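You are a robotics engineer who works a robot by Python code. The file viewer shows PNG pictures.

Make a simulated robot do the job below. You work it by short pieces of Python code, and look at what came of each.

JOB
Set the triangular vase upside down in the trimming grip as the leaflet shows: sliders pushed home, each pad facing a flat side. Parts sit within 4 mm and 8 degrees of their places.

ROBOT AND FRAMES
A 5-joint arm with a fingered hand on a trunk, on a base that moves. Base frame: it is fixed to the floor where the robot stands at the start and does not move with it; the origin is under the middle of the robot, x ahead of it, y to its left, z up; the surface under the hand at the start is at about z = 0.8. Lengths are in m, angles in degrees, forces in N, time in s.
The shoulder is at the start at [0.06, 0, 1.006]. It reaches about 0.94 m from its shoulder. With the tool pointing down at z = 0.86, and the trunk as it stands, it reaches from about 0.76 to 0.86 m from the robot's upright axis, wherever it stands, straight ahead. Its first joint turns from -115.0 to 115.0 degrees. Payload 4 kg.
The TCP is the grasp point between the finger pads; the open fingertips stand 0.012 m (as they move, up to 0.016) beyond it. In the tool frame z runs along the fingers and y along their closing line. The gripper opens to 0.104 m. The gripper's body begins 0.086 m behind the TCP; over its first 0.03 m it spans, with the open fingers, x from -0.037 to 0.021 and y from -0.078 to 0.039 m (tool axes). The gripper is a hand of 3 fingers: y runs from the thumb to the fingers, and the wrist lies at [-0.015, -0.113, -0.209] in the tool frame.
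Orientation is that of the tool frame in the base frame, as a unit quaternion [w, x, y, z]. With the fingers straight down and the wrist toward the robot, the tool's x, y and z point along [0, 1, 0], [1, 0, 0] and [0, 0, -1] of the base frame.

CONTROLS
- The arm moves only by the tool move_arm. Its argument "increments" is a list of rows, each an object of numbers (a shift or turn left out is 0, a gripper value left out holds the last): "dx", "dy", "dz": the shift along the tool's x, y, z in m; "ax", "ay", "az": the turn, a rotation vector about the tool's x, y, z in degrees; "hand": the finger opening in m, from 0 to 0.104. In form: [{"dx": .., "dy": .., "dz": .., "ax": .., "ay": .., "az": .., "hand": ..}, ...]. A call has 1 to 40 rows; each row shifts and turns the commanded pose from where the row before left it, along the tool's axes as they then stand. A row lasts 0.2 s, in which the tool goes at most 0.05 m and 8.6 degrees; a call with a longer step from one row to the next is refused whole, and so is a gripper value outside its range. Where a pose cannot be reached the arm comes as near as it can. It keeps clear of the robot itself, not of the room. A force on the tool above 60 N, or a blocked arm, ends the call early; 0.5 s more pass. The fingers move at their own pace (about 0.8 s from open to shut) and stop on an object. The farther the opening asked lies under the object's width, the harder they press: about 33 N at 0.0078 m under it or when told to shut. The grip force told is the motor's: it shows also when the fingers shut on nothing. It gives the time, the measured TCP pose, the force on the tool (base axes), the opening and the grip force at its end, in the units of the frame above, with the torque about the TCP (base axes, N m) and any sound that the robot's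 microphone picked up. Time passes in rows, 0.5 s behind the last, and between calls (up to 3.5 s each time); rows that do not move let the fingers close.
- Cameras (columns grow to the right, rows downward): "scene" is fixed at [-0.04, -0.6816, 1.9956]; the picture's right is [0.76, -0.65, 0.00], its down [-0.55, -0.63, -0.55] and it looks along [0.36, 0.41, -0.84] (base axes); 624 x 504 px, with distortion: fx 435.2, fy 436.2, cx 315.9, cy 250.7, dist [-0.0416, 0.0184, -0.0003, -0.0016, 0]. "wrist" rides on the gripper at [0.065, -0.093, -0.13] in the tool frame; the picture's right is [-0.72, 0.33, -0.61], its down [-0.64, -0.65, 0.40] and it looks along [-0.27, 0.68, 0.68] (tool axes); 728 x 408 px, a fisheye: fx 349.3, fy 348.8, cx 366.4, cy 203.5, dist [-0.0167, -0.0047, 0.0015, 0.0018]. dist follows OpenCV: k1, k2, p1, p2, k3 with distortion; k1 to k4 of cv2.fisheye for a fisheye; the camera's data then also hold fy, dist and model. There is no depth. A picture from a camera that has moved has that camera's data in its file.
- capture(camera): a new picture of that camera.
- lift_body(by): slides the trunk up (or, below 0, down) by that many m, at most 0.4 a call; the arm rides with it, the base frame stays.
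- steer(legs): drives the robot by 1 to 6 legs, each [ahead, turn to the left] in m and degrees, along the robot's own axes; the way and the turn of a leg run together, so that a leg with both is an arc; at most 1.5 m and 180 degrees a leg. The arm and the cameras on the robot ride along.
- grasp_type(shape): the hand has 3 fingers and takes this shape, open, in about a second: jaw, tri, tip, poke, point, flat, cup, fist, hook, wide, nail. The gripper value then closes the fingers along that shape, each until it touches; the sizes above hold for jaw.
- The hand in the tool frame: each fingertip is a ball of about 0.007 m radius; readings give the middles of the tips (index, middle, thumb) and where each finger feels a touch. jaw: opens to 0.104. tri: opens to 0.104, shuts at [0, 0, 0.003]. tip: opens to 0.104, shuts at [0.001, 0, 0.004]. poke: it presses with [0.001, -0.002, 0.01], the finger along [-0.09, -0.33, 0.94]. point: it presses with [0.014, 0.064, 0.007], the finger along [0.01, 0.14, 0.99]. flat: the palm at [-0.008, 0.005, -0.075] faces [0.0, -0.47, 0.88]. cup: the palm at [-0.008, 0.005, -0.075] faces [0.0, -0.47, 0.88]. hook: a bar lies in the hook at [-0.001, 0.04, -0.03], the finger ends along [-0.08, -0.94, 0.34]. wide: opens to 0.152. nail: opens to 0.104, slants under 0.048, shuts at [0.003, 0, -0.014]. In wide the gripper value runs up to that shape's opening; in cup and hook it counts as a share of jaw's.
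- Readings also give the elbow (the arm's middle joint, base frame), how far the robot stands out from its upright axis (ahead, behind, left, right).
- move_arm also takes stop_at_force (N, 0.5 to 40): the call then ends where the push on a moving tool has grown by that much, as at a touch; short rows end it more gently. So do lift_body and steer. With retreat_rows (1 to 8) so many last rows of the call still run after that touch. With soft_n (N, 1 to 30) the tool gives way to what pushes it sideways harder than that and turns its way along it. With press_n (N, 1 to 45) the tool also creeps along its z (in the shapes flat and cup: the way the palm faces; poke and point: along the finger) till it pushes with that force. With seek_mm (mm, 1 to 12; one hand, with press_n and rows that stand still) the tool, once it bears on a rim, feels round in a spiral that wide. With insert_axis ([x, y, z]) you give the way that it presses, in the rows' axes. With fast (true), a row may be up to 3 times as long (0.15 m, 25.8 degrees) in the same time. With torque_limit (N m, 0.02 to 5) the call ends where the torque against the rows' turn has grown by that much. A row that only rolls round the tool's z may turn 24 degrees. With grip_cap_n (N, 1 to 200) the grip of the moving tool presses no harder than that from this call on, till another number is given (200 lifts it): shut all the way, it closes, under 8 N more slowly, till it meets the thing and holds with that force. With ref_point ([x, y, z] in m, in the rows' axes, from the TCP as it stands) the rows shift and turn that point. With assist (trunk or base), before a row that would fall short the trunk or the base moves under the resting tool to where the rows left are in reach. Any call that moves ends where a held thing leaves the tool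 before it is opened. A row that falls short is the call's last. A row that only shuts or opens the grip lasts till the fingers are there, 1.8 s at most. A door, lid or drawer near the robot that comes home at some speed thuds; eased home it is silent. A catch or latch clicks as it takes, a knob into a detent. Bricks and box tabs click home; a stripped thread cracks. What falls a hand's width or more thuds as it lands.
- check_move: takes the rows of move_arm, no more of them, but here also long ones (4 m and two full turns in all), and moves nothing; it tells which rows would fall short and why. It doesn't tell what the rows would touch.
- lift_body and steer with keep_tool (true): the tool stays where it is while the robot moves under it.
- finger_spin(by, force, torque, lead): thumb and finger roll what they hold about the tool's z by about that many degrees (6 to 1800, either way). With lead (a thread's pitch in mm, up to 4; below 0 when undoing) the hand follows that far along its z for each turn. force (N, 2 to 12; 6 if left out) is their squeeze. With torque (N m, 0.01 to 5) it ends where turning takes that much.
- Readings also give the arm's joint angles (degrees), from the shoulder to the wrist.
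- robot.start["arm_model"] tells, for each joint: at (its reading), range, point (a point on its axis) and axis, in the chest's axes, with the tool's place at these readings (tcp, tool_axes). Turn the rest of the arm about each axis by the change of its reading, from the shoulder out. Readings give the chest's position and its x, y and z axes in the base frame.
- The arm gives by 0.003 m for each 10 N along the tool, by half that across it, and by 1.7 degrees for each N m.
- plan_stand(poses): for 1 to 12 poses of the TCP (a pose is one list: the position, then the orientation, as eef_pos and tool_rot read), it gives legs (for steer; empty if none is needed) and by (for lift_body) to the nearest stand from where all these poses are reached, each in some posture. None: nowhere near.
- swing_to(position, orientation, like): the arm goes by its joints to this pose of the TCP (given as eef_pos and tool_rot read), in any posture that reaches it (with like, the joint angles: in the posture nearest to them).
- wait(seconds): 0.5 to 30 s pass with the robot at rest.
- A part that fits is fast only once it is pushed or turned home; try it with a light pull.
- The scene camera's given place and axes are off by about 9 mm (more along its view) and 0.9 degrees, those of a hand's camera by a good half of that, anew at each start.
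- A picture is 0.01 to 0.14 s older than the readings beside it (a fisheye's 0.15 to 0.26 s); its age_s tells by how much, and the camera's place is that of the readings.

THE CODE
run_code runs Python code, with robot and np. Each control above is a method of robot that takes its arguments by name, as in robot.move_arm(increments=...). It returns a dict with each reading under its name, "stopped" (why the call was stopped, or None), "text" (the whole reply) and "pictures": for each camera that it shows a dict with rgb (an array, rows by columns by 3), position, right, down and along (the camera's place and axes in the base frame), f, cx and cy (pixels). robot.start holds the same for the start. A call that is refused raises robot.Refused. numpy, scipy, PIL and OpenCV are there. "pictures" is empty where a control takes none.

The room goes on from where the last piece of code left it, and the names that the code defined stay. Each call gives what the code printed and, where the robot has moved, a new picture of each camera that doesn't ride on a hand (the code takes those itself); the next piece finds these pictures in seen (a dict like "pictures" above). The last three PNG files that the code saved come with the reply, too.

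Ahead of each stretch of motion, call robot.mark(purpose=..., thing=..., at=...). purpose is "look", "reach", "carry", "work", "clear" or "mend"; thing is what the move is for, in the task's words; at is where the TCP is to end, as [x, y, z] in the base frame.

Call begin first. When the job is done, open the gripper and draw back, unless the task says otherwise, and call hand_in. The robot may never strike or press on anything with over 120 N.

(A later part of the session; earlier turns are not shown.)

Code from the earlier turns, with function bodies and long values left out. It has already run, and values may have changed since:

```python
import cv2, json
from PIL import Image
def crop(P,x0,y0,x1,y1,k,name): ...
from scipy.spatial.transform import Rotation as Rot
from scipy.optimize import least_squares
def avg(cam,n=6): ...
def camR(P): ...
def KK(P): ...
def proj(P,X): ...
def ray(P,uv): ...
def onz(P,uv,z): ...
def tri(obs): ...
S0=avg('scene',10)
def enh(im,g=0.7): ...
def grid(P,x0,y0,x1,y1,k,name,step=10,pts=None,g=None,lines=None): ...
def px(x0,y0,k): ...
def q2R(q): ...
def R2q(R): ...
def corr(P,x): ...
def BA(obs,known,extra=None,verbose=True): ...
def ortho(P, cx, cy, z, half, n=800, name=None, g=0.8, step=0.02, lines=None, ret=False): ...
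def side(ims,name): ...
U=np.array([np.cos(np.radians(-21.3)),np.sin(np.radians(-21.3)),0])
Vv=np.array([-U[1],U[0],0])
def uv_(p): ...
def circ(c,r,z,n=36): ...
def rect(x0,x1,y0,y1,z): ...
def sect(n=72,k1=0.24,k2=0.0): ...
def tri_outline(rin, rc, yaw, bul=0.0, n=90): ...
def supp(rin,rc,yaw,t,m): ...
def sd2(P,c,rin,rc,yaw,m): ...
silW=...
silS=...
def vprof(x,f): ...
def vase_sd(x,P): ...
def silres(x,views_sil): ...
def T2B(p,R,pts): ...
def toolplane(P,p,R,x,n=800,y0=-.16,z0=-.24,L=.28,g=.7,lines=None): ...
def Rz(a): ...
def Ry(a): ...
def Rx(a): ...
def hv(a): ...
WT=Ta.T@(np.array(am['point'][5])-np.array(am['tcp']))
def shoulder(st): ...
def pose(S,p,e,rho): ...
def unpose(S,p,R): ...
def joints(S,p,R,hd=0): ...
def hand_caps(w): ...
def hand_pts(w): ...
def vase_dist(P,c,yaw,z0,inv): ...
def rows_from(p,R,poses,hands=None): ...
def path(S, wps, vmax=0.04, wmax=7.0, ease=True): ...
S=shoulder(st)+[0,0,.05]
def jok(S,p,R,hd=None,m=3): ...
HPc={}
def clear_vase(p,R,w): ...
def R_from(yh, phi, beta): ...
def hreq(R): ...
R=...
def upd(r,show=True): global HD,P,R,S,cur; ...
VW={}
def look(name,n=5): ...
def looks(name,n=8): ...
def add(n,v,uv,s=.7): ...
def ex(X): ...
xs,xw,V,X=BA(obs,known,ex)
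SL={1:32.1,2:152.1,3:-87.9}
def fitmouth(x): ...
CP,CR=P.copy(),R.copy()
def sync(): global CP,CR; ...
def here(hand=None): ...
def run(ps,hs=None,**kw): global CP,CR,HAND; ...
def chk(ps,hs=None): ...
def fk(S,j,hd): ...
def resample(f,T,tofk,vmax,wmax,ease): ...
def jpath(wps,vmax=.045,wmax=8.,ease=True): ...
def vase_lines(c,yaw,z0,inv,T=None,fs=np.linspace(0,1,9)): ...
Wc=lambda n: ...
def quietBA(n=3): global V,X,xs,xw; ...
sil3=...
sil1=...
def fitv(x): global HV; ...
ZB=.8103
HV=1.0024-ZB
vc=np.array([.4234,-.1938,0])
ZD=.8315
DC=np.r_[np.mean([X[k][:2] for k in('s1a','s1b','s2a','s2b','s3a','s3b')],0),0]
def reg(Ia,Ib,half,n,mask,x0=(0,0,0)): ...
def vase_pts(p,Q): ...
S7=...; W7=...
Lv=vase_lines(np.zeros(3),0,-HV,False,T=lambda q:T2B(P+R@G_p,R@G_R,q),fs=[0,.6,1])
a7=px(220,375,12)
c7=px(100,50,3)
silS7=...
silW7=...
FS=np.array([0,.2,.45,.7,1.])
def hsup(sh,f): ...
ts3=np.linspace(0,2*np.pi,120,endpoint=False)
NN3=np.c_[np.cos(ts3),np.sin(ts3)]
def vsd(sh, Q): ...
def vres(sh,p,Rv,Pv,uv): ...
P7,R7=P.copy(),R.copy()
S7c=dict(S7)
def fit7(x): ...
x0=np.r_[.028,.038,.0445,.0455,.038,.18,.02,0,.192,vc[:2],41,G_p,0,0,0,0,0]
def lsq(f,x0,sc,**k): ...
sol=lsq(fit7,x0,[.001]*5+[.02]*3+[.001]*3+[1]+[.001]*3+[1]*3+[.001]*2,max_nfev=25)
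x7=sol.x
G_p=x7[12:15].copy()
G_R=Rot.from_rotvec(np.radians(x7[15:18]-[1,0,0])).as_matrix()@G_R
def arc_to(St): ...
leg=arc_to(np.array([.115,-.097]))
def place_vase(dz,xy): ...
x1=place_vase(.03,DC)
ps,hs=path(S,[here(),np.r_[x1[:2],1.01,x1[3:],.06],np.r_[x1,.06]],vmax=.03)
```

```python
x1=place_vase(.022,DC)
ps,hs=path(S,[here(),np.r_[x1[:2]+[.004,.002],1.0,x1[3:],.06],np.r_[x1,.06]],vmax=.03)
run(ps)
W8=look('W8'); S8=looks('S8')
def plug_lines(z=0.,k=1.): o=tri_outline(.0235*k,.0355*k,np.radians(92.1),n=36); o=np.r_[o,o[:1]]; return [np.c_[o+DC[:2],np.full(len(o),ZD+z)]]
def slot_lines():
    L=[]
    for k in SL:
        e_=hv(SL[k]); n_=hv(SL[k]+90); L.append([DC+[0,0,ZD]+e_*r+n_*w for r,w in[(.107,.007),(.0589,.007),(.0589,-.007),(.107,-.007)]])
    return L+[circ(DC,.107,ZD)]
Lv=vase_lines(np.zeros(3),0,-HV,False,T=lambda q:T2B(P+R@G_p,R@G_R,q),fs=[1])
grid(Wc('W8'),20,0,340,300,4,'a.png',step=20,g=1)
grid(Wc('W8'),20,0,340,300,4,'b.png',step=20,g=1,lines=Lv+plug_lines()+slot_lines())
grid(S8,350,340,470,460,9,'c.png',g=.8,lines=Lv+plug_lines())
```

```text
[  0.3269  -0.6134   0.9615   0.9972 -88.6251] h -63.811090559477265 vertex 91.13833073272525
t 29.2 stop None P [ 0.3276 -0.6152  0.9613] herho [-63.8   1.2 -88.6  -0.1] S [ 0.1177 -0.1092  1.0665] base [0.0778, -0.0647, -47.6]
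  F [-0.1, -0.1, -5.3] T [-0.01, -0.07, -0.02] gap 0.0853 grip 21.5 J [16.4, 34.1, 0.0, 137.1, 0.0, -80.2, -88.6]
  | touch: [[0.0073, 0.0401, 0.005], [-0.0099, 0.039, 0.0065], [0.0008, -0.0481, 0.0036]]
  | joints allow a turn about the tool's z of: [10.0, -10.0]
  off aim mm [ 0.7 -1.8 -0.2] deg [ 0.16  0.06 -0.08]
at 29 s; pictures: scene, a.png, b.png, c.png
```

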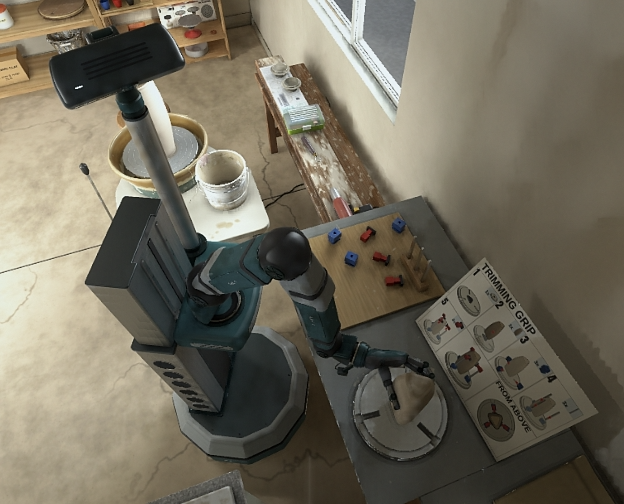

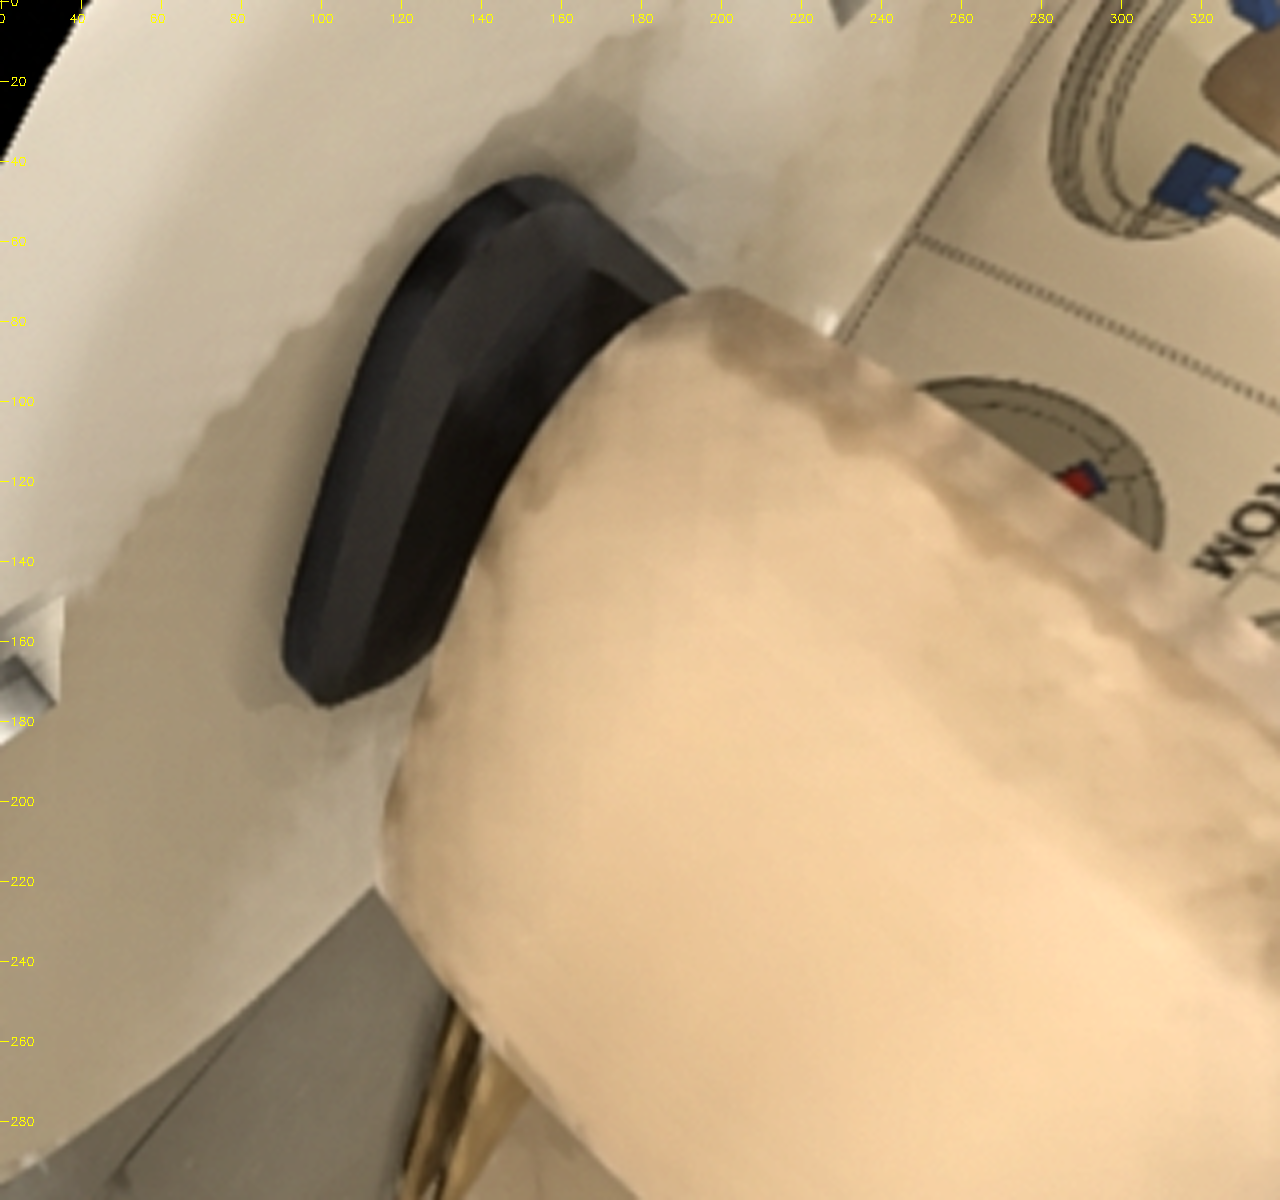

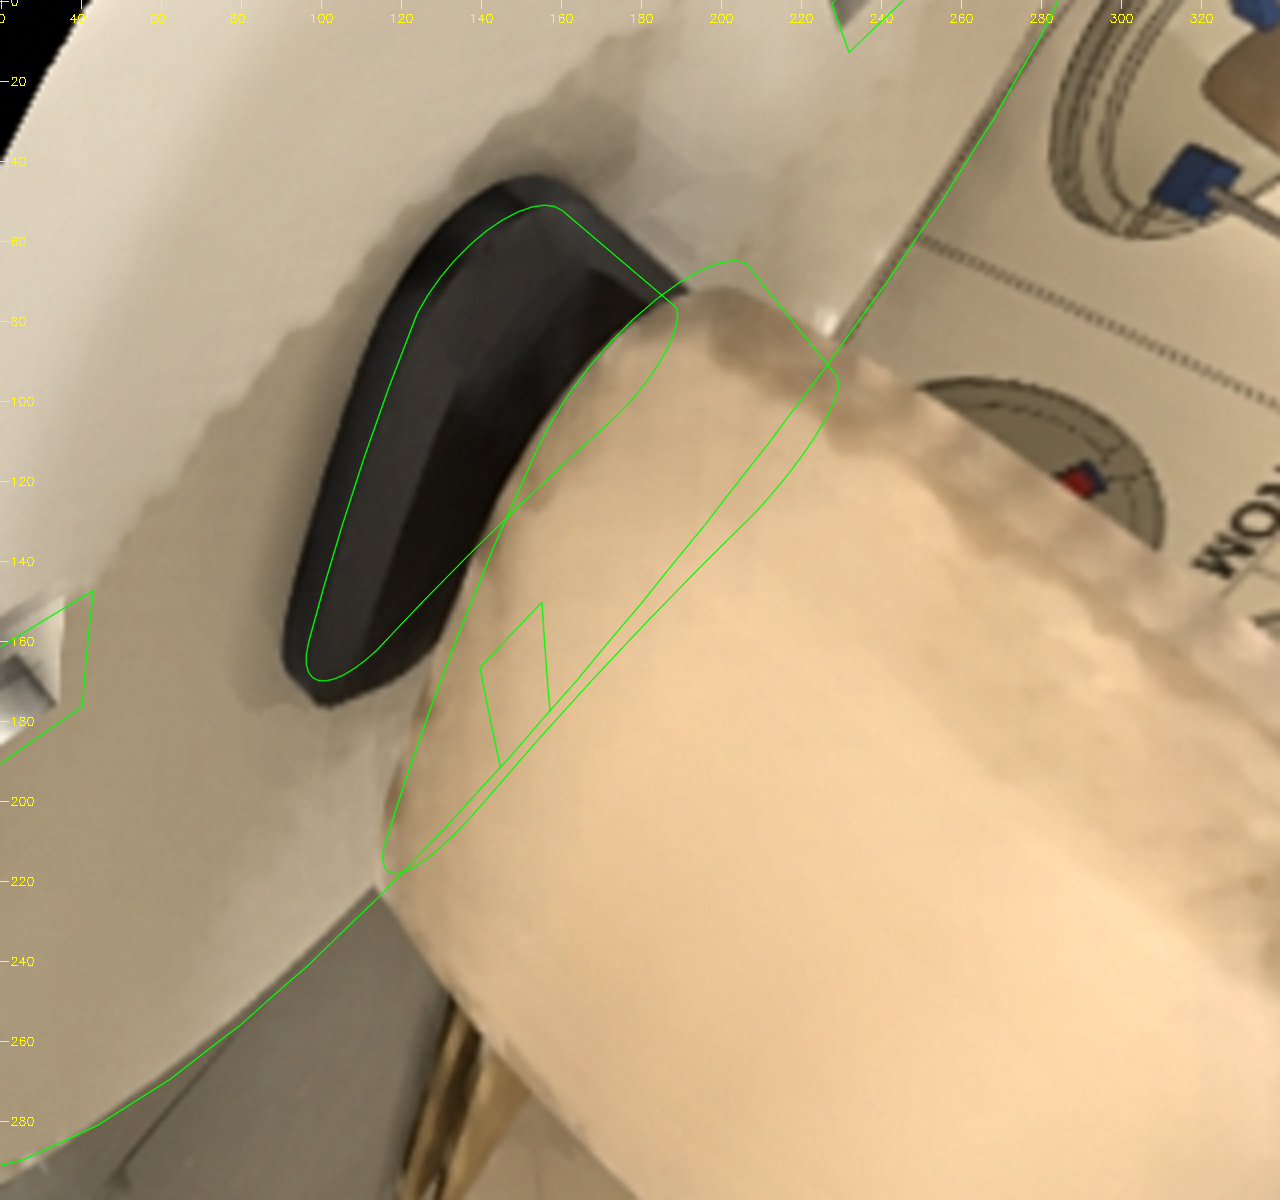

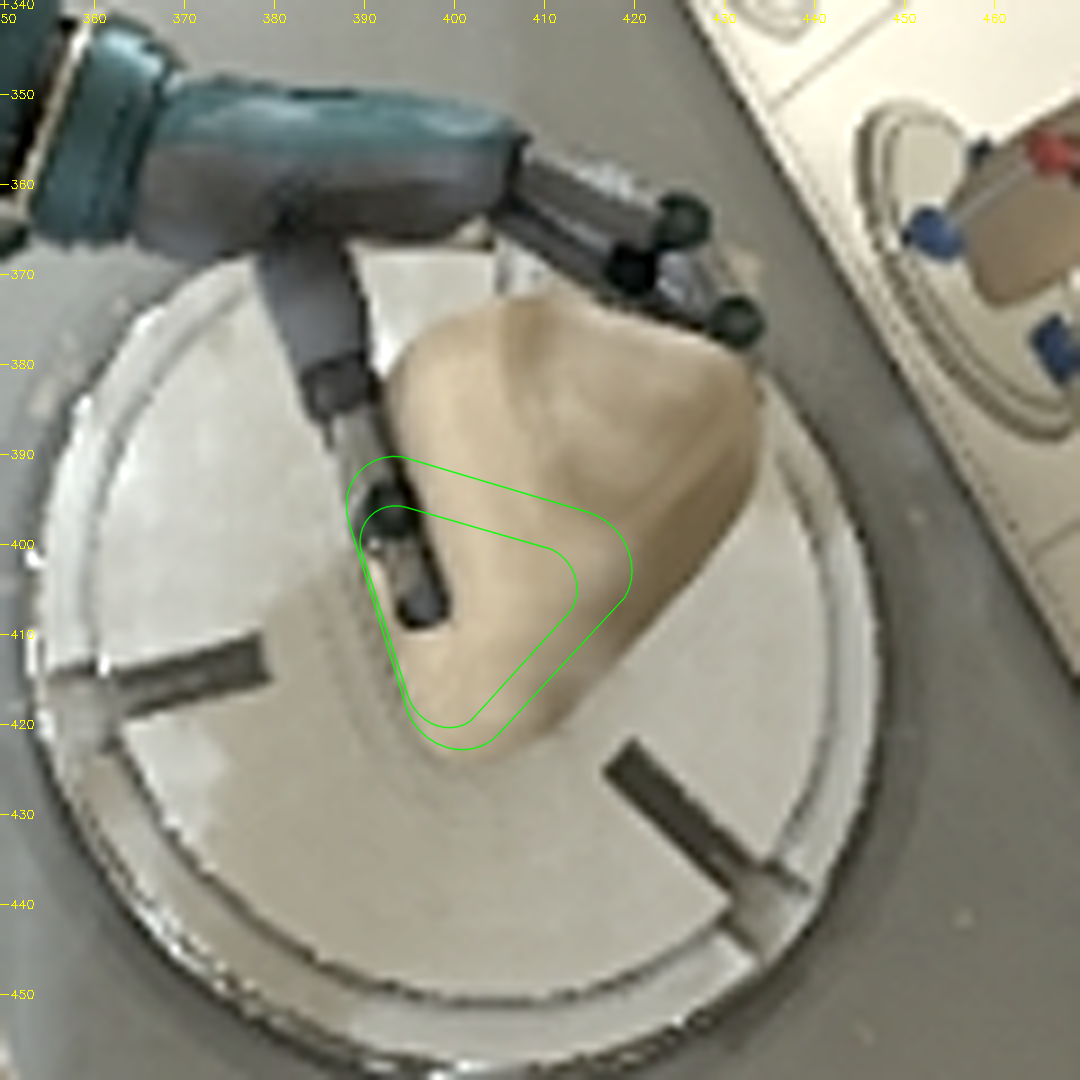

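```python
a8=px(20,0,4)
print(proj(Wc('W8'),[X['s2a'],X['s2b'],X['s1a'],X['s1b']]))
add('s2a','W8',a8(65,597),1.); add('s2b','W8',a8(57,705),1.); add('s1a','W8',a8(841,28),1.)
# fingertips seen by the scene camera in S7
tp=T2B(P7,R7,VW['S7']['tips'])
print(proj(corr(S0,xs),tp),a7(800,480),a7(215,655))
o=quietBA(); print(o[0]); print('\n'.join(l for l in o if 'W8' in l or 'hole' in l or l[:3] in('s1a','s2a','s3a','spe','sp1')))
DC=np.r_[np.mean([X[k][:2] for k in('s1a','s1b','s2a','s2b','s3a','s3b')],0),0]; ZD=np.mean([X[k][2] for k in('s1a','s1b','s2a','s2b','s3a','s3b')]); print(DC,ZD)
pb=np.array([a8(*p) for p in [(282,650),(290,600),(310,520),(335,440),(360,365),(385,305),(415,255),(455,212),(495,184),(530,174),(285,670)]])
Pb=onz(Wc('W8'),pb,ZD); print(Pb[:,:2]-DC[:2]); print(sd2(Pb[:,:2],DC[:2],.0235,.0355,np.radians(92.1),.02))
mb=np.array([a8(*p) for p in [(378,865),(385,810),(410,730),(440,635),(470,570),(505,485),(545,415),(600,350),(660,302),(710,286)]])
zm=(P+R@G_p)[2]; Pm=onz(Wc('W8'),mb,zm); print(zm,Pm[:,:2]-DC[:2]); print(sd2(Pm[:,:2],DC[:2],.0235,.0355,np.radians(92.1),.02))
print('mouth model',P+R@G_p-DC)
ortho(Wc('W8'),*DC[:2],ZD,.075,800,'a.png',g=1,lines=plug_lines()+slot_lines());
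ortho(Wc('W2'),*DC[:2],ZD,.075,800,'b.png',g=1,lines=plug_lines()+slot_lines());
```

```text
[[ 42.4396 148.1688]
 [ 38.5981 177.1105]
 [232.5421  12.0601]
 [226.6128   0.981 ]]
[[284.8905 417.9001]
 [284.316  415.8283]
 [239.6361 427.608 ]] (286.2083333333333, 414.5416666666667) (237.45833333333334, 429.125)
scene [-0.2406 -5.0002 -7.431 ] [0.6397 0.3457 0.6444] wrist [-2.1584  0.3306  3.2103] [ 0.4549  0.3272 -0.1242] sd [0.9704 0.8972 0.9731] [0.1404 0.1501 0.1469]
A_hole [ 0.5656 -0.0876  0.8472] [('W0', [0.3, -0.3]), ('S0', [-0.1, 0.2]), ('W1', [-0.4, 0.1])]
B_hole [ 0.5447 -0.1896  0.8472] [('W0', [-0.0, -0.3]), ('S0', [0.1, 0.1]), ('W1', [-0.2, 0.2])]
C_hole [ 0.7592 -0.1991  0.8472] [('W0', [0.0, -0.1]), ('S0', [-0.0, -0.2]), ('W1', [0.2, 0.3])]
speck [ 0.6874 -0.2481  0.81  ] [('W0', [-0.2, 0.2]), ('S0', [0.2, 0.1]), ('W1', [-0.2, -0.1])]
s1a [ 0.3742 -0.5841  0.8307] [('W2', [-0.7, 0.2]), ('S0', [-0.1, -0.1]), ('W8', [0.3, 1.2])]
s2a [ 0.2704 -0.5771  0.8308] [('W2', [0.3, 0.2]), ('S0', [-0.1, 0.3]), ('W8', [0.1, -0.5])]
s2b [ 0.2642 -0.5886  0.8307] [('W2', [0.2, 0.1]), ('S0', [0.3, -0.2]), ('W8', [-0.2, -0.0])]
s3a [ 0.3296 -0.669   0.8307] [('W2', [-0.3, -0.3]), ('S0', [-0.1, 0.1]), ('W0', [0.7, 0.5])]
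sp1 [ 0.3006 -0.4327  0.8   ] [('W2', [0.0, -0.1]), ('S0', [-0.1, -0.0])]
[ 0.3199 -0.6101  0.    ] 0.8307438784505897
[[-0.0323 -0.0076]
 [-0.0292 -0.0001]
 [-0.0241  0.01  ]
 [-0.0192  0.0189]
 [-0.015   0.0268]
 [-0.0115  0.0324]
 [-0.0077  0.0361]
 [-0.003   0.038 ]
 [ 0.0018  0.0379]
 [ 0.0063  0.0358]
 [-0.0329 -0.012 ]]
[0.0015 0.0022 0.0025 0.0023 0.0023 0.0021 0.0025 0.0027 0.0027 0.0024
 0.0011]
0.8532786489445159 [[-0.0403 -0.0176]
 [-0.0368 -0.0063]
 [-0.0309  0.0049]
 [-0.025   0.0172]
 [-0.0205  0.0235]
 [-0.0158  0.0323]
 [-0.0111  0.0377]
 [-0.0049  0.0407]
 [ 0.0022  0.0407]
 [ 0.0092  0.0367]]
[0.0091 0.0062 0.006  0.0066 0.0056 0.0056 0.0057 0.0057 0.0055 0.0048]
mouth model [ 0.0011 -0.0023  0.8533]
at 29 s; pictures: a.png, b.png
```

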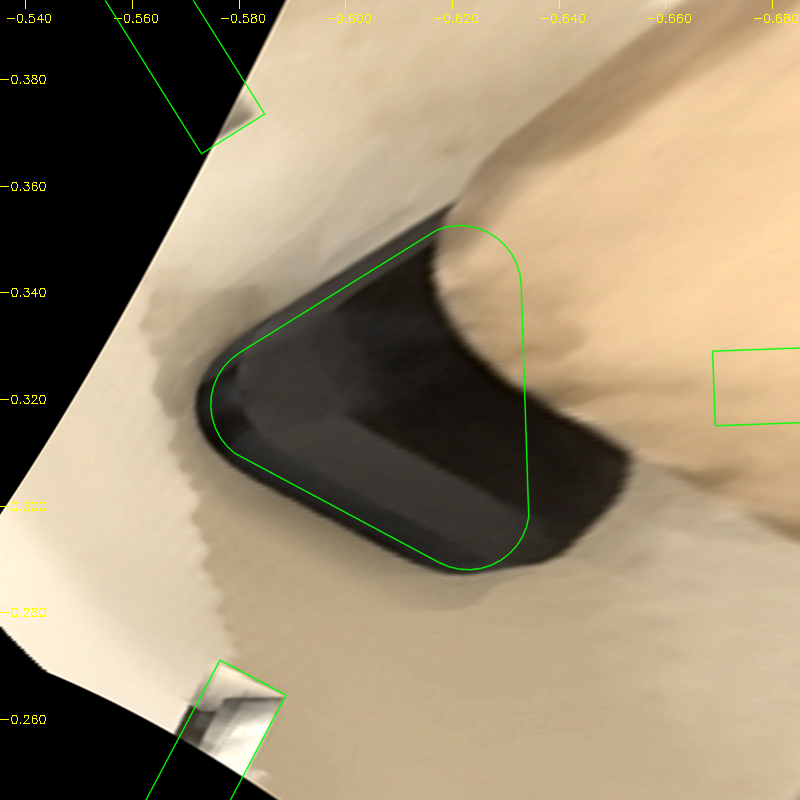

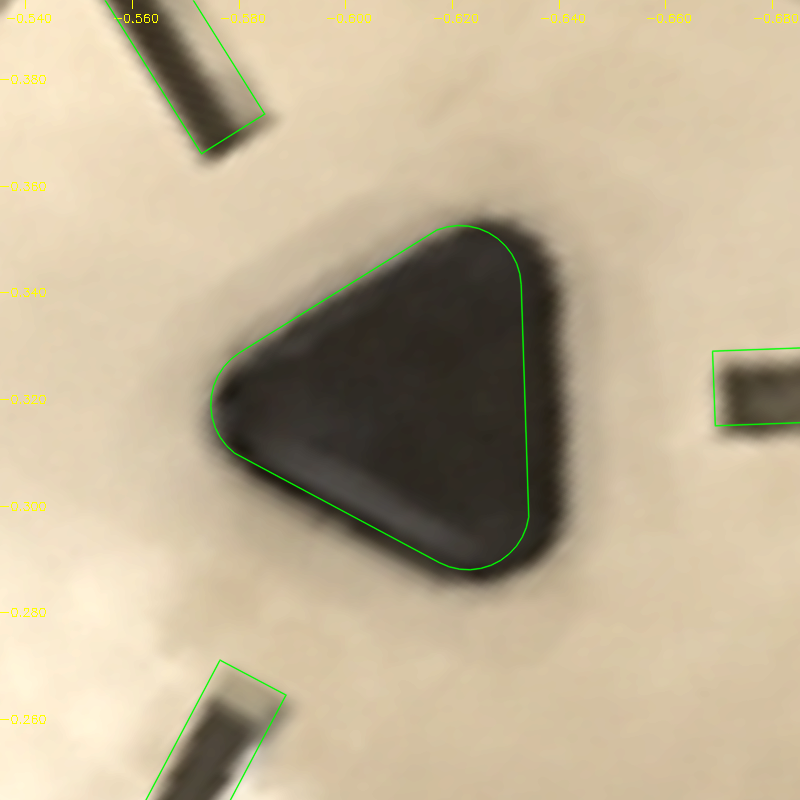

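```python
def line(d,n,Q=None,p=None):
    p=CP if p is None else p; h,e,rho,_=unpose(S,CP,CR); out=[]
    for k in range(1,n+1):
        q=p+np.array(d)*k/n; out.append((q,pose(S,q,e,rho)[0] if Q is None else Q))
    return out
p1=CP+[-.0005,.0027,-.006]
ps=line(p1-CP,1)+line([0,0,-.021],7,p=p1)
run(ps,stop_at_force=5)
print('mouth',P+R@G_p-DC-[0,0,ZD])
W9=look('W9'); grid(Wc('W9'),20,0,340,300,4,'a.png',step=20,g=1,lines=plug_lines(k=1.08)+slot_lines())
```

```text
t 31.5 stop stopped in row 8: the force on the tool changed by as much as was asked; the commanded pose now lies on the row's line, as far along as the tool got P [ 0.326  -0.6107  0.9391] herho [-63.8   1.  -88.5   0.1] S [ 0.1173 -0.1079  1.0659] base [0.0778, -0.0647, -47.6]
  F [-0.8, 0.3, -1.8] T [-0.03, -0.15, -0.01] gap 0.0852 grip 22.2 J [16.2, 38.3, 0.0, 136.7, 0.0, -84.0, -88.4]
  | touch: [[0.006, 0.0395, 0.0045], [-0.0099, 0.0394, 0.006], [0.0, -0.0482, 0.0039]]
  | joints allow a turn about the tool's z of: [10.0, -10.0]
  | stopped in row 8: the force on the tool changed by as much as was asked; the commanded pose now lies on the row's line, as far along as the tool got
  off aim mm [-0.4  0.   4.6] deg [ 0.08 -0.11 -0.  ]
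mouth [-0.0002  0.002   0.0003]
at 32 s; pictures: scene, a.png
```

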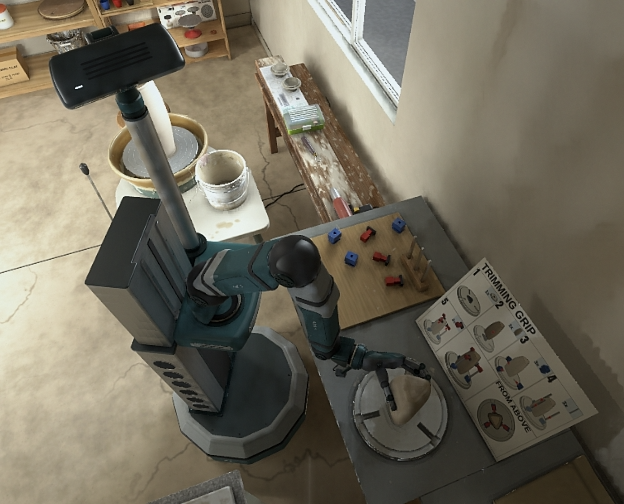

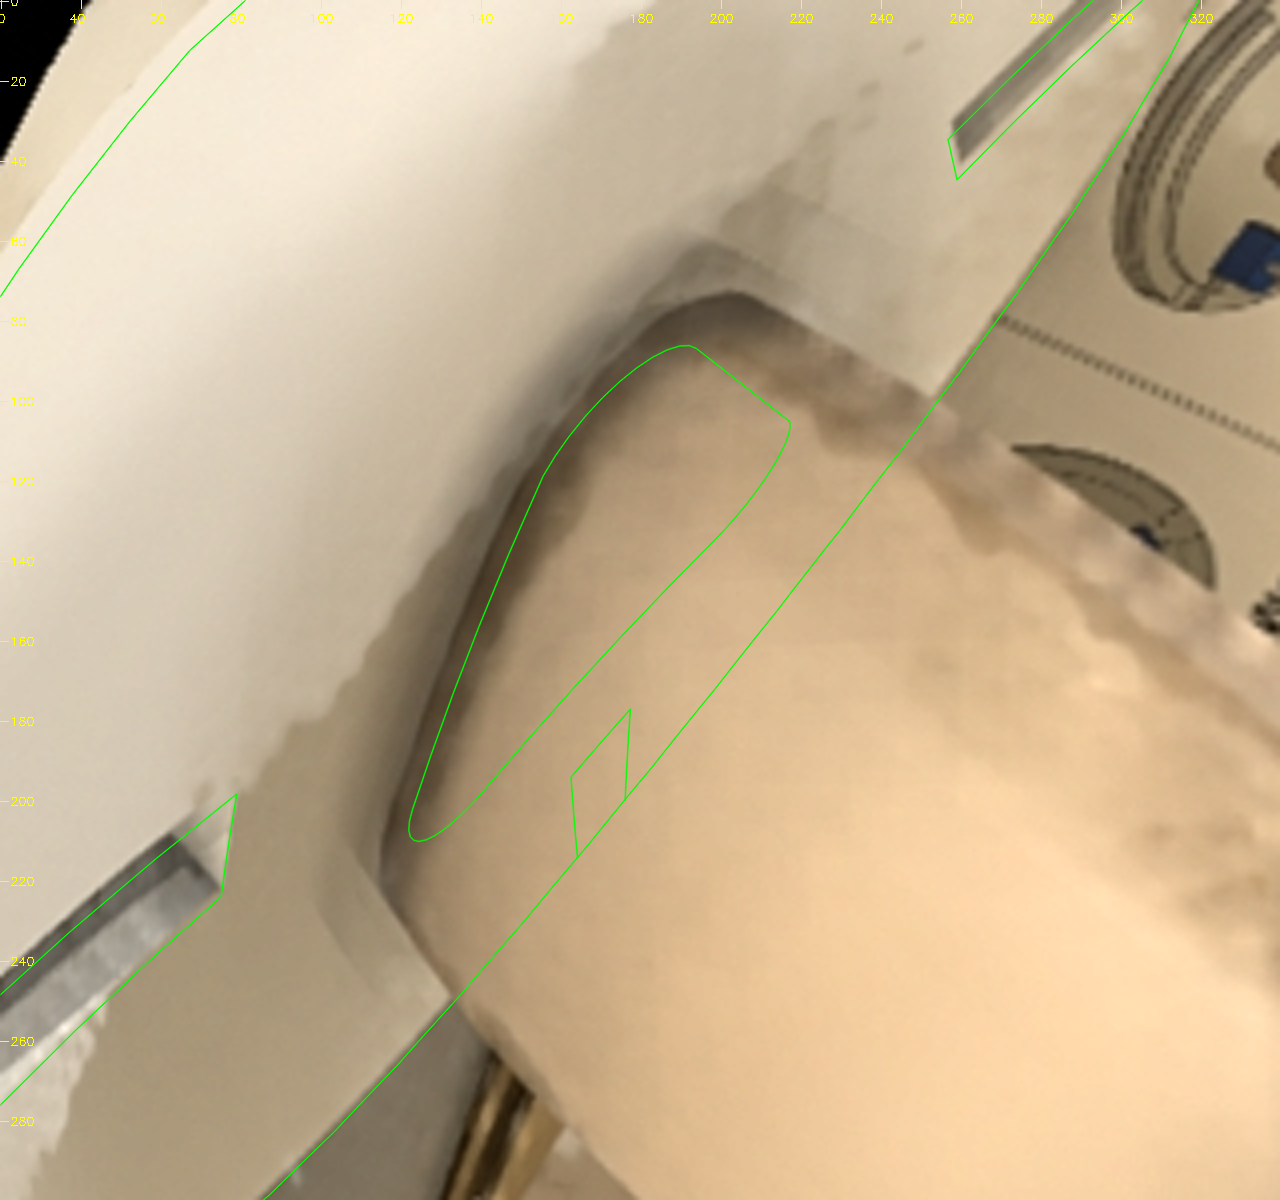

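```python
run(line([0,0,-.0018],1)+[(CP+[0,0,-.0018],CR)]*0)
print('mouth',P+R@G_p-DC-[0,0,ZD])
robot.mark(purpose='clear',thing='triangular vase',at=[0.30,-0.57,1.07])
run([(CP,CR)]*2,[.10,.135])
W10=look('W10'); S10=looks('S10')
Lv=vase_lines(DC,92.1,ZD,True,fs=[0,.6,1])
grid(Wc('W10'),20,0,560,408,3,'a.png',step=20,g=1,lines=Lv+slot_lines())
grid(S10,350,340,470,460,9,'c.png',g=.8,lines=Lv)
```

```text
t 32.2 stop None P [ 0.3263 -0.6098  0.9389] herho [-63.8   0.9 -88.5   0.1] S [ 0.1172 -0.1076  1.066 ] base [0.0778, -0.0647, -47.6]
  F [0.4, 1.0, 2.2] T [-0.02, -0.19, 0.01] gap 0.0852 grip 21.6 J [16.2, 38.6, 0.0, 136.6, 0.0, -84.3, -88.4]
  | touch: [[0.0058, 0.0397, 0.0048], [-0.0105, 0.0392, 0.0053], [-0.0018, -0.0478, 0.0035]]
  | joints allow a turn about the tool's z of: [10.0, -10.0]
  off aim mm [0.3 0.9 1.6] deg [-0.06 -0.05  0.13]
mouth [0.0002 0.0028 0.0001]
t 35.2 stop None P [ 0.3266 -0.6102  0.9387] herho [-63.7   0.9 -88.5   0.1] S [ 0.1172 -0.1079  1.0659] base [0.0778, -0.0647, -47.6]
  F [-0.9, -0.4, -0.1] T [0.0, 0.02, 0.0] gap 0.1356 grip 0.1 J [16.2, 38.4, 0.0, 136.8, 0.0, -84.3, -88.4]
  | mean force: [-0.05, 0.4, -0.34]
  | joints allow a turn about the tool's z of: [10.0, -10.0]
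  off aim mm [0.6 0.5 1.4] deg [-0.06 -0.05  0.13]
at 35 s; pictures: scene, a.png, c.png
```

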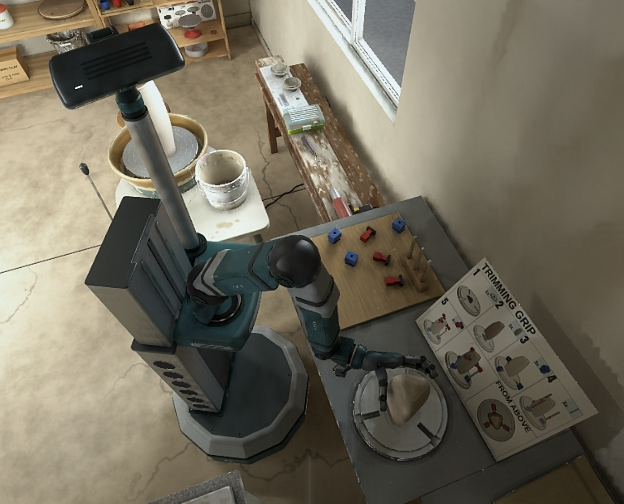

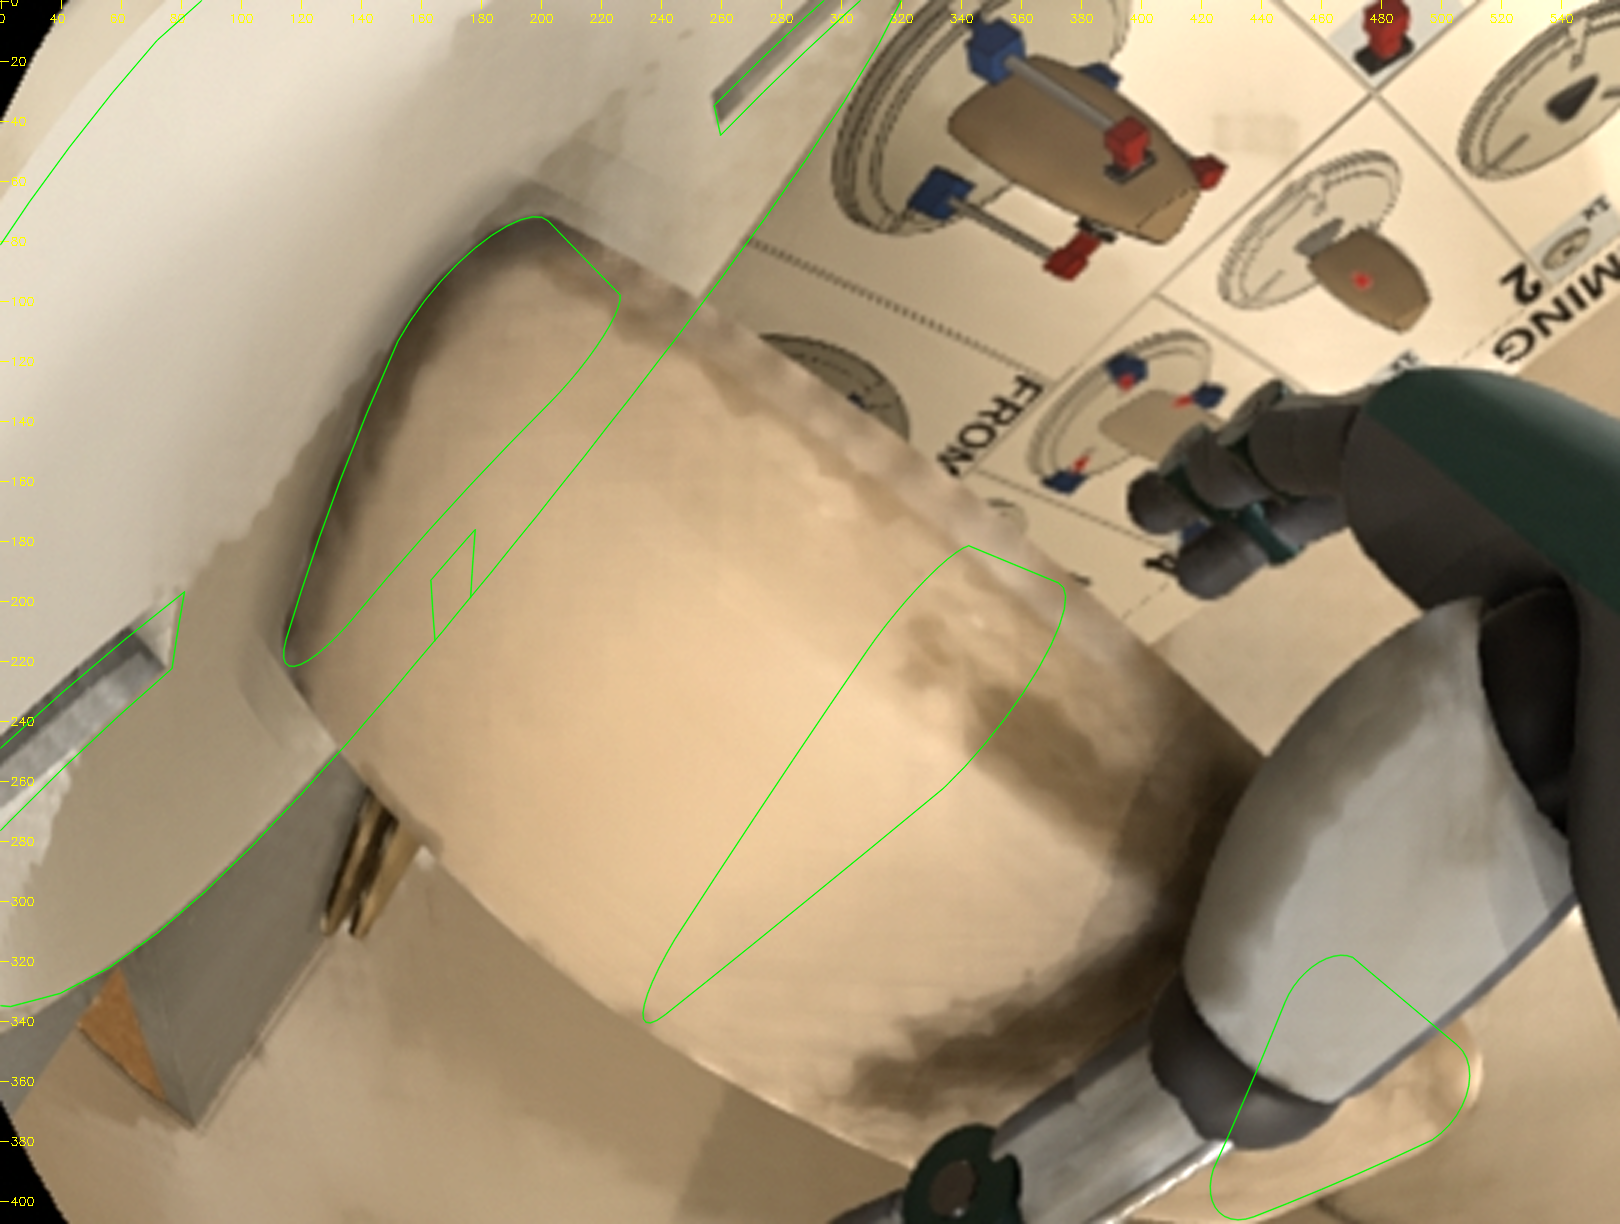

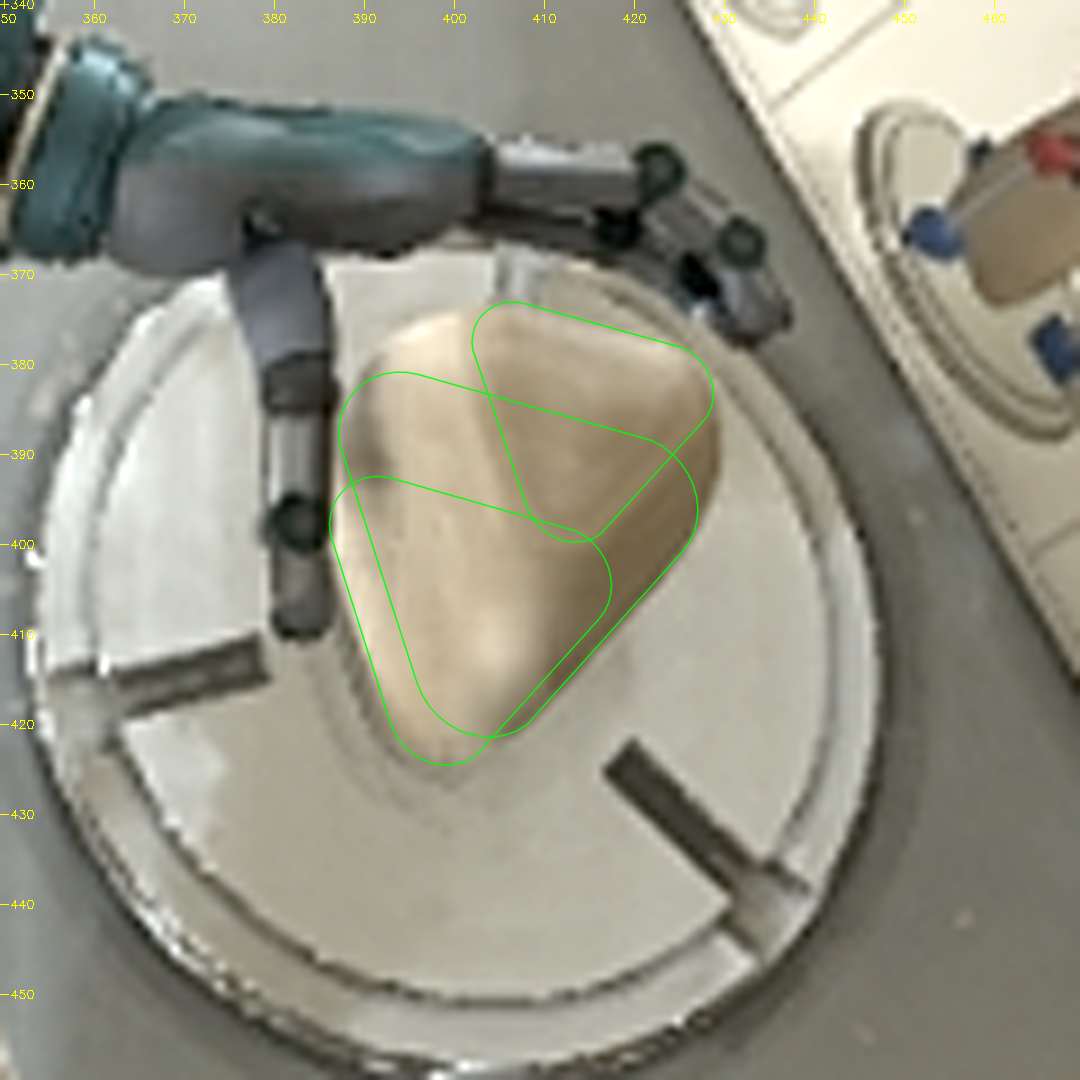

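```python
TL,TR,BL,BR=X['leafTL'],X['leafTR'],X['leafBL'],X['leafBR']
def leafview(Pv,s0,s1,t0,t1,n=1200):
    m=int(n*(t1-t0)/(s1-s0)*.7); s_,t_=np.meshgrid(np.linspace(s0,s1,n),np.linspace(t0,t1,m))
    Q=(TL*(1-s_[...,None])+TR*s_[...,None])*(1-t_[...,None])+(BL*(1-s_[...,None])+BR*s_[...,None])*t_[...,None]
    uv=proj(Pv,Q.reshape(-1,3)).astype(np.float32).reshape(m,n,2); return enh(cv2.remap(Pv['rgb'],uv[...,0],uv[...,1],cv2.INTER_CUBIC),1)
Image.fromarray(leafview(Wc('W10'),0,1,0,1,1500)).save('a.png')
OBJ={'rod1':(X['rod1bot']*[1,1,0]+[0,0,.84],X['rod1top'],.006),'rod2':(X['rod2bot']*[1,1,0]+[0,0,.84],X['rod2top'],.006),'rod3':(X['rod3bot']*[1,1,0]+[0,0,.84],X['rod3top'],.006),
 'rack':(np.r_[X['rod1bot'][:2]+.008*Vv[:2],.825],np.r_[X['rod3bot'][:2]-.008*Vv[:2],.825],.022)}
for k in 'ABC': OBJ[k]=(X[k+'_hole']-[0,0,.03],X[k+'_hole']-[0,0,.016],.022)
for k,(c_,a_) in {'P1':((.643,-.152),4),'P2':((.616,-.232),-65),'P3':((.580,-.323),-40)}.items(): OBJ[k]=(np.r_[c_,.82],np.r_[c_,.82]+.028*hv(a_),.017)
def segd(Q,a_,b_):
    d_=b_-a_; t=np.clip((Q-a_)@d_/max(d_@d_,1e-12),0,1); return np.linalg.norm(Q-a_-t[:,None]*d_,axis=1)
ln=np.cross(TR-TL,BL-TL); ln/=np.linalg.norm(ln); ln*=-np.sign(ln@U)
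def clear(p,Q,w,skip=(),extra=None):
    k=round(w,3)
    if k not in HPc: HPc[k]=hand_pts(w)
    HP,HR=HPc[k]; H_=T2B(p,Q,HP); el=joints(S,p,Q,HD)[1]; wr=p+Q@WT
    H_=np.r_[H_,np.linspace(wr,el,8)]; HR=np.r_[HR,np.full(8,.045)]
    if extra is not None: H_=np.r_[H_,T2B(p,Q,extra[0])]; HR=np.r_[HR,extra[1]]
    out={'vase':(vase_dist(H_,DC,92.1,ZD,True)-HR).min()}
    u=H_@U; v=H_@Vv; rr=np.linalg.norm(H_[:,:2]-DC[:2],axis=1)
    fl=np.where(rr<.112,ZD,np.where(rr<.13,ZD-.006,np.where(u>.33,ZB,0))); out['floor']=(H_[:,2]-fl-HR).min()
    side_=np.maximum(v-TL@Vv,0); out['leaf']=(np.hypot(np.maximum((H_-BL)@ln,0),side_)-HR).min()
    for n,(a_,b_,r) in OBJ.items(): out[n]=(segd(H_,a_,b_)-r-HR).min()
    out={n:v for n,v in out.items() if n not in skip}; n=min(out,key=out.get); return n,round(out[n]*1e3)
def report(ps,hs,skip=(),extra=None):
    print(len(ps),[clear(q,Q,w,skip,extra) for (q,Q),w in zip(ps,hs)])
    J=np.array([joints(S,q,Q,HD)[0] for q,Q in ps]); print('J min',J.min(0).round(),'max',J.max(0).round())
    t_=robot.check_move(increments=rows_from(CP,CR,ps))['text'].split('\n')[0]; print(t_); return t_.startswith('every')
def grasp_pose(c,yh,beta=0.,off=(-.001,0,.004),x0=None):
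    # pose with the pinch centre at c, closing line heading yh and dipping beta
    def f(x):
        p=np.array(c,float)
        for i in range(3): Q,h=pose(S,p,*x); p=c-Q@off
        y=Q[:,1]; return [(np.degrees(np.arctan2(y[1],y[0]))-yh+180)%360-180,np.degrees(np.arcsin(-y[2]))-beta]
    so=least_squares(f,[50,0] if x0 is None else x0); p=np.array(c,float)
    for i in range(4): Q,h=pose(S,p,*so.x); p=c-Q@off
    if so.cost>1e-4: print('!! grasp residual',so.fun)
    return np.r_[p,so.x],Q
cC=np.r_[X['C_hole'][:2],.837]; gC,QC=grasp_pose(cC,3.5); print(gC,QC[:,2])
preC=gC.copy(); preC[:3]-=.05*QC[:,2]
wps=[here(),np.r_[CP+[-.012,.012,.075],8,-88,.135],np.r_[.325,-.56,1.085,22,-72,.125],np.r_[.56,-.33,1.07,45,-35,.07],np.r_[preC[:2]-[.02,0],.94,preC[3:],.055],np.r_[preC,.055]]
ps,hs=path(S,wps,vmax=.045,wmax=8); report(ps,hs)
```

```text
[  0.7591  -0.1975   0.8408  52.039  -14.9877] [ 0.0097 -0.1588 -0.9873]
22 [('vase', 13), ('vase', 18), ('vase', 26), ('vase', 42), ('vase', 63), ('vase', 80), ('vase', 87), ('vase', 106), ('vase', 134), ('vase', 168), ('rod3', 154), ('rod3', 135), ('rod2', 124), ('rod1', 111), ('rod1', 94), ('rod1', 83), ('rod1', 83), ('rod1', 94), ('rod1', 102), ('C', 72), ('C', 47), ('C', 37)]
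J min [-40. -12.  93. -81. -88.] max [ 17.  39. 142.  17. -15.]
every row is in reach
at 35 s; pictures: scene, a.png
```

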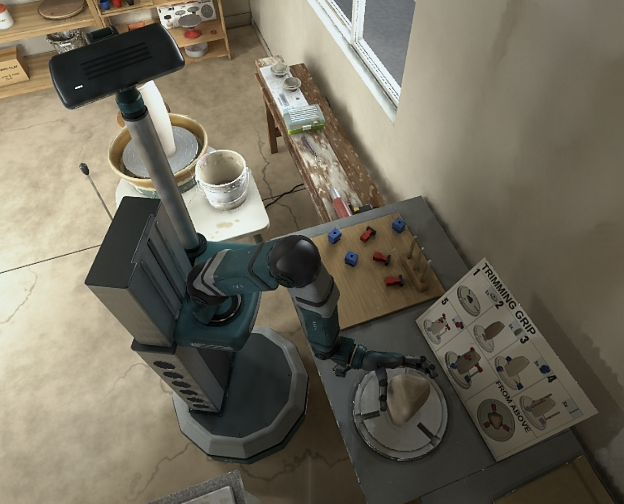

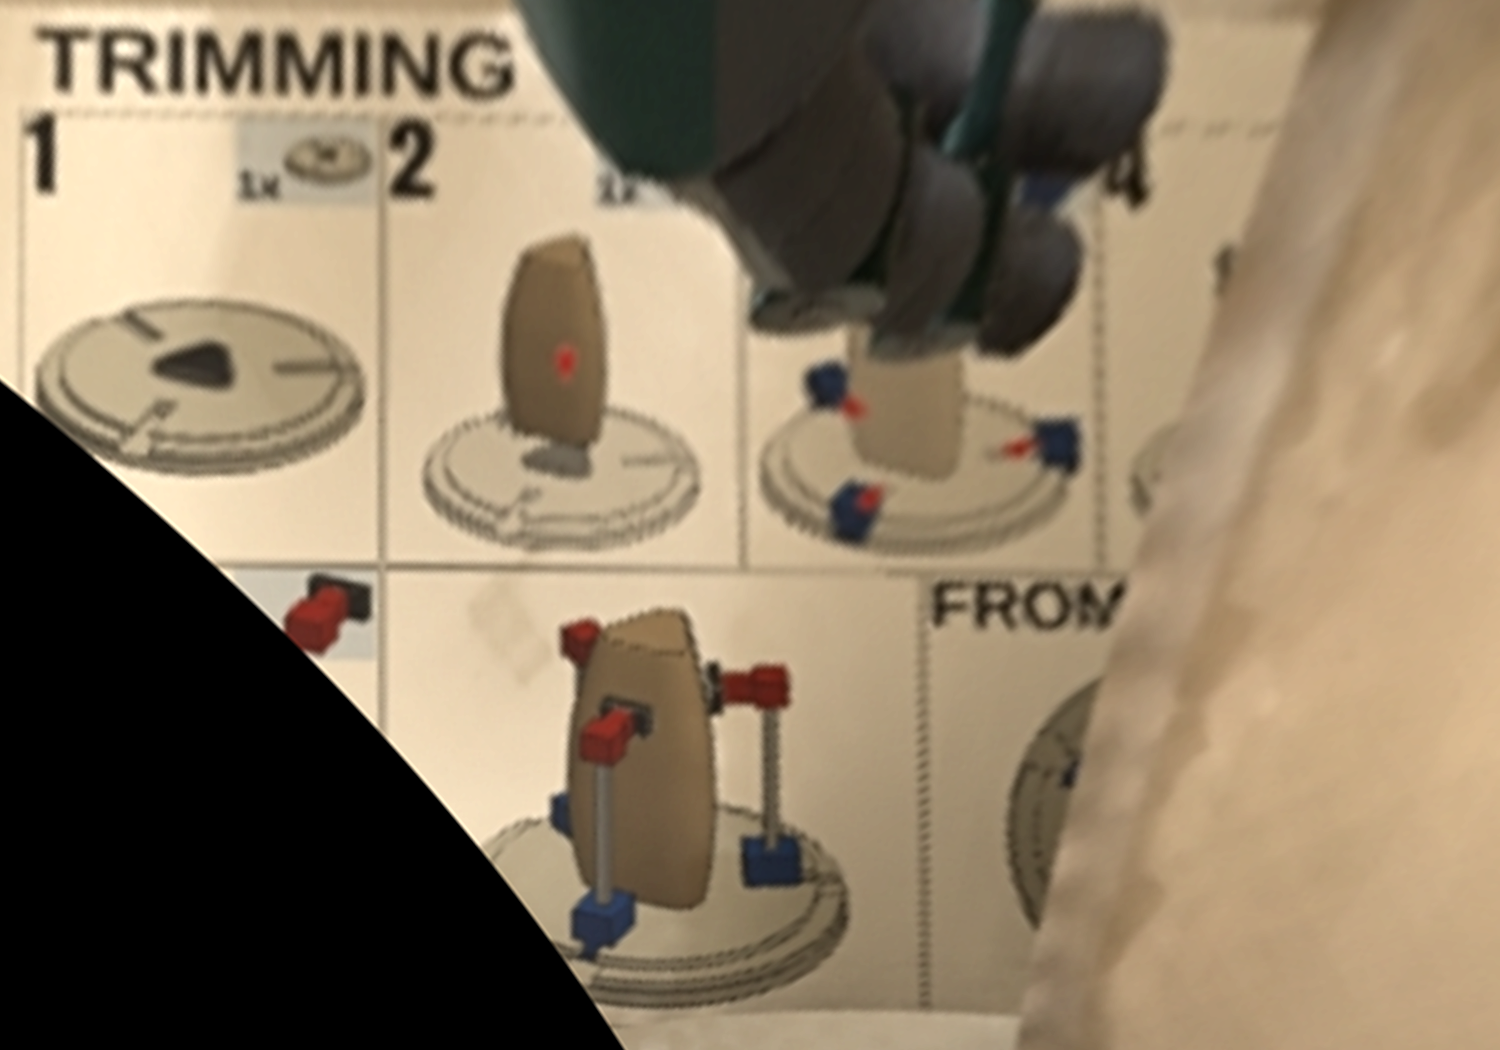

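```python
robot.mark(purpose='reach',thing='slider',at=[float(v) for v in gC[:3]])
run(ps,hs); print(cur['fingertips'])
W11=look('W11')
def slider_lines(c,Rs,dims=None):
    # c: centre of the top face, Rs: axes (x long)
    a_,b_,hb=SD['a'],SD['b'],SD['hb']; L=[]
    for z,aa,bb in[(0,a_,b_),(-hb,a_,b_),(-SD['h'],SD['af'],SD['bf']),(-SD['h']+SD['tf'],SD['af'],SD['bf']),(0,SD['q'],SD['q'])]: L.append(rect(-aa,aa,-bb,bb,z))
    for sx in(-1,1):
        for sy in(-1,1): L.append(np.array([[sx*a_,sy*b_,0],[sx*a_,sy*b_,-hb]]))
    return [T2B(c,Rs,l) for l in L]
SD=dict(a=.018,b=.014,hb=.025,h=.037,af=.018,bf=.012,tf=.005,q=.0043)
crop(enh(W11['rgb']),0,0,728,408,2,'a.png')
c_=proj(Wc('W11'),X['C_hole']-[0,0,.015])[0].astype(int); x0_,y0_=c_[0]-65,c_[1]-65; print(x0_,y0_)
grid(Wc('W11'),x0_,y0_,x0_+130,y0_+130,8,'b.png',g=.7)
grid(Wc('W11'),x0_,y0_,x0_+130,y0_+130,8,'c.png',g=.7,lines=slider_lines(X['C_hole'],Rz(93.5)))
```

```text
t 40.1 stop None P [ 0.76   -0.1905  0.8885] herho [ -7.8  52.2 -15.2   0. ] S [ 0.1174 -0.1077  1.066 ] base [0.0777, -0.0647, -47.6]
  F [-0.2, 0.0, 0.1] T [0.0, -0.01, 0.0] gap 0.0551 grip 0.1 J [-39.7, 39.1, 0.0, 92.7, 0.0, 10.4, -15.2]
  | joints allow a turn about the tool's z of: [0.0, 0.0]
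  off aim mm [ 1.4 -0.9 -1.7] deg [-0.1   0.18  0.1 ]
[[0.0052, 0.0349, 0.0035], [-0.0107, 0.0351, 0.0043], [-0.0005, -0.0353, 0.0028]]
241 236
at 40 s; pictures: scene, a.png, b.png, c.png
```

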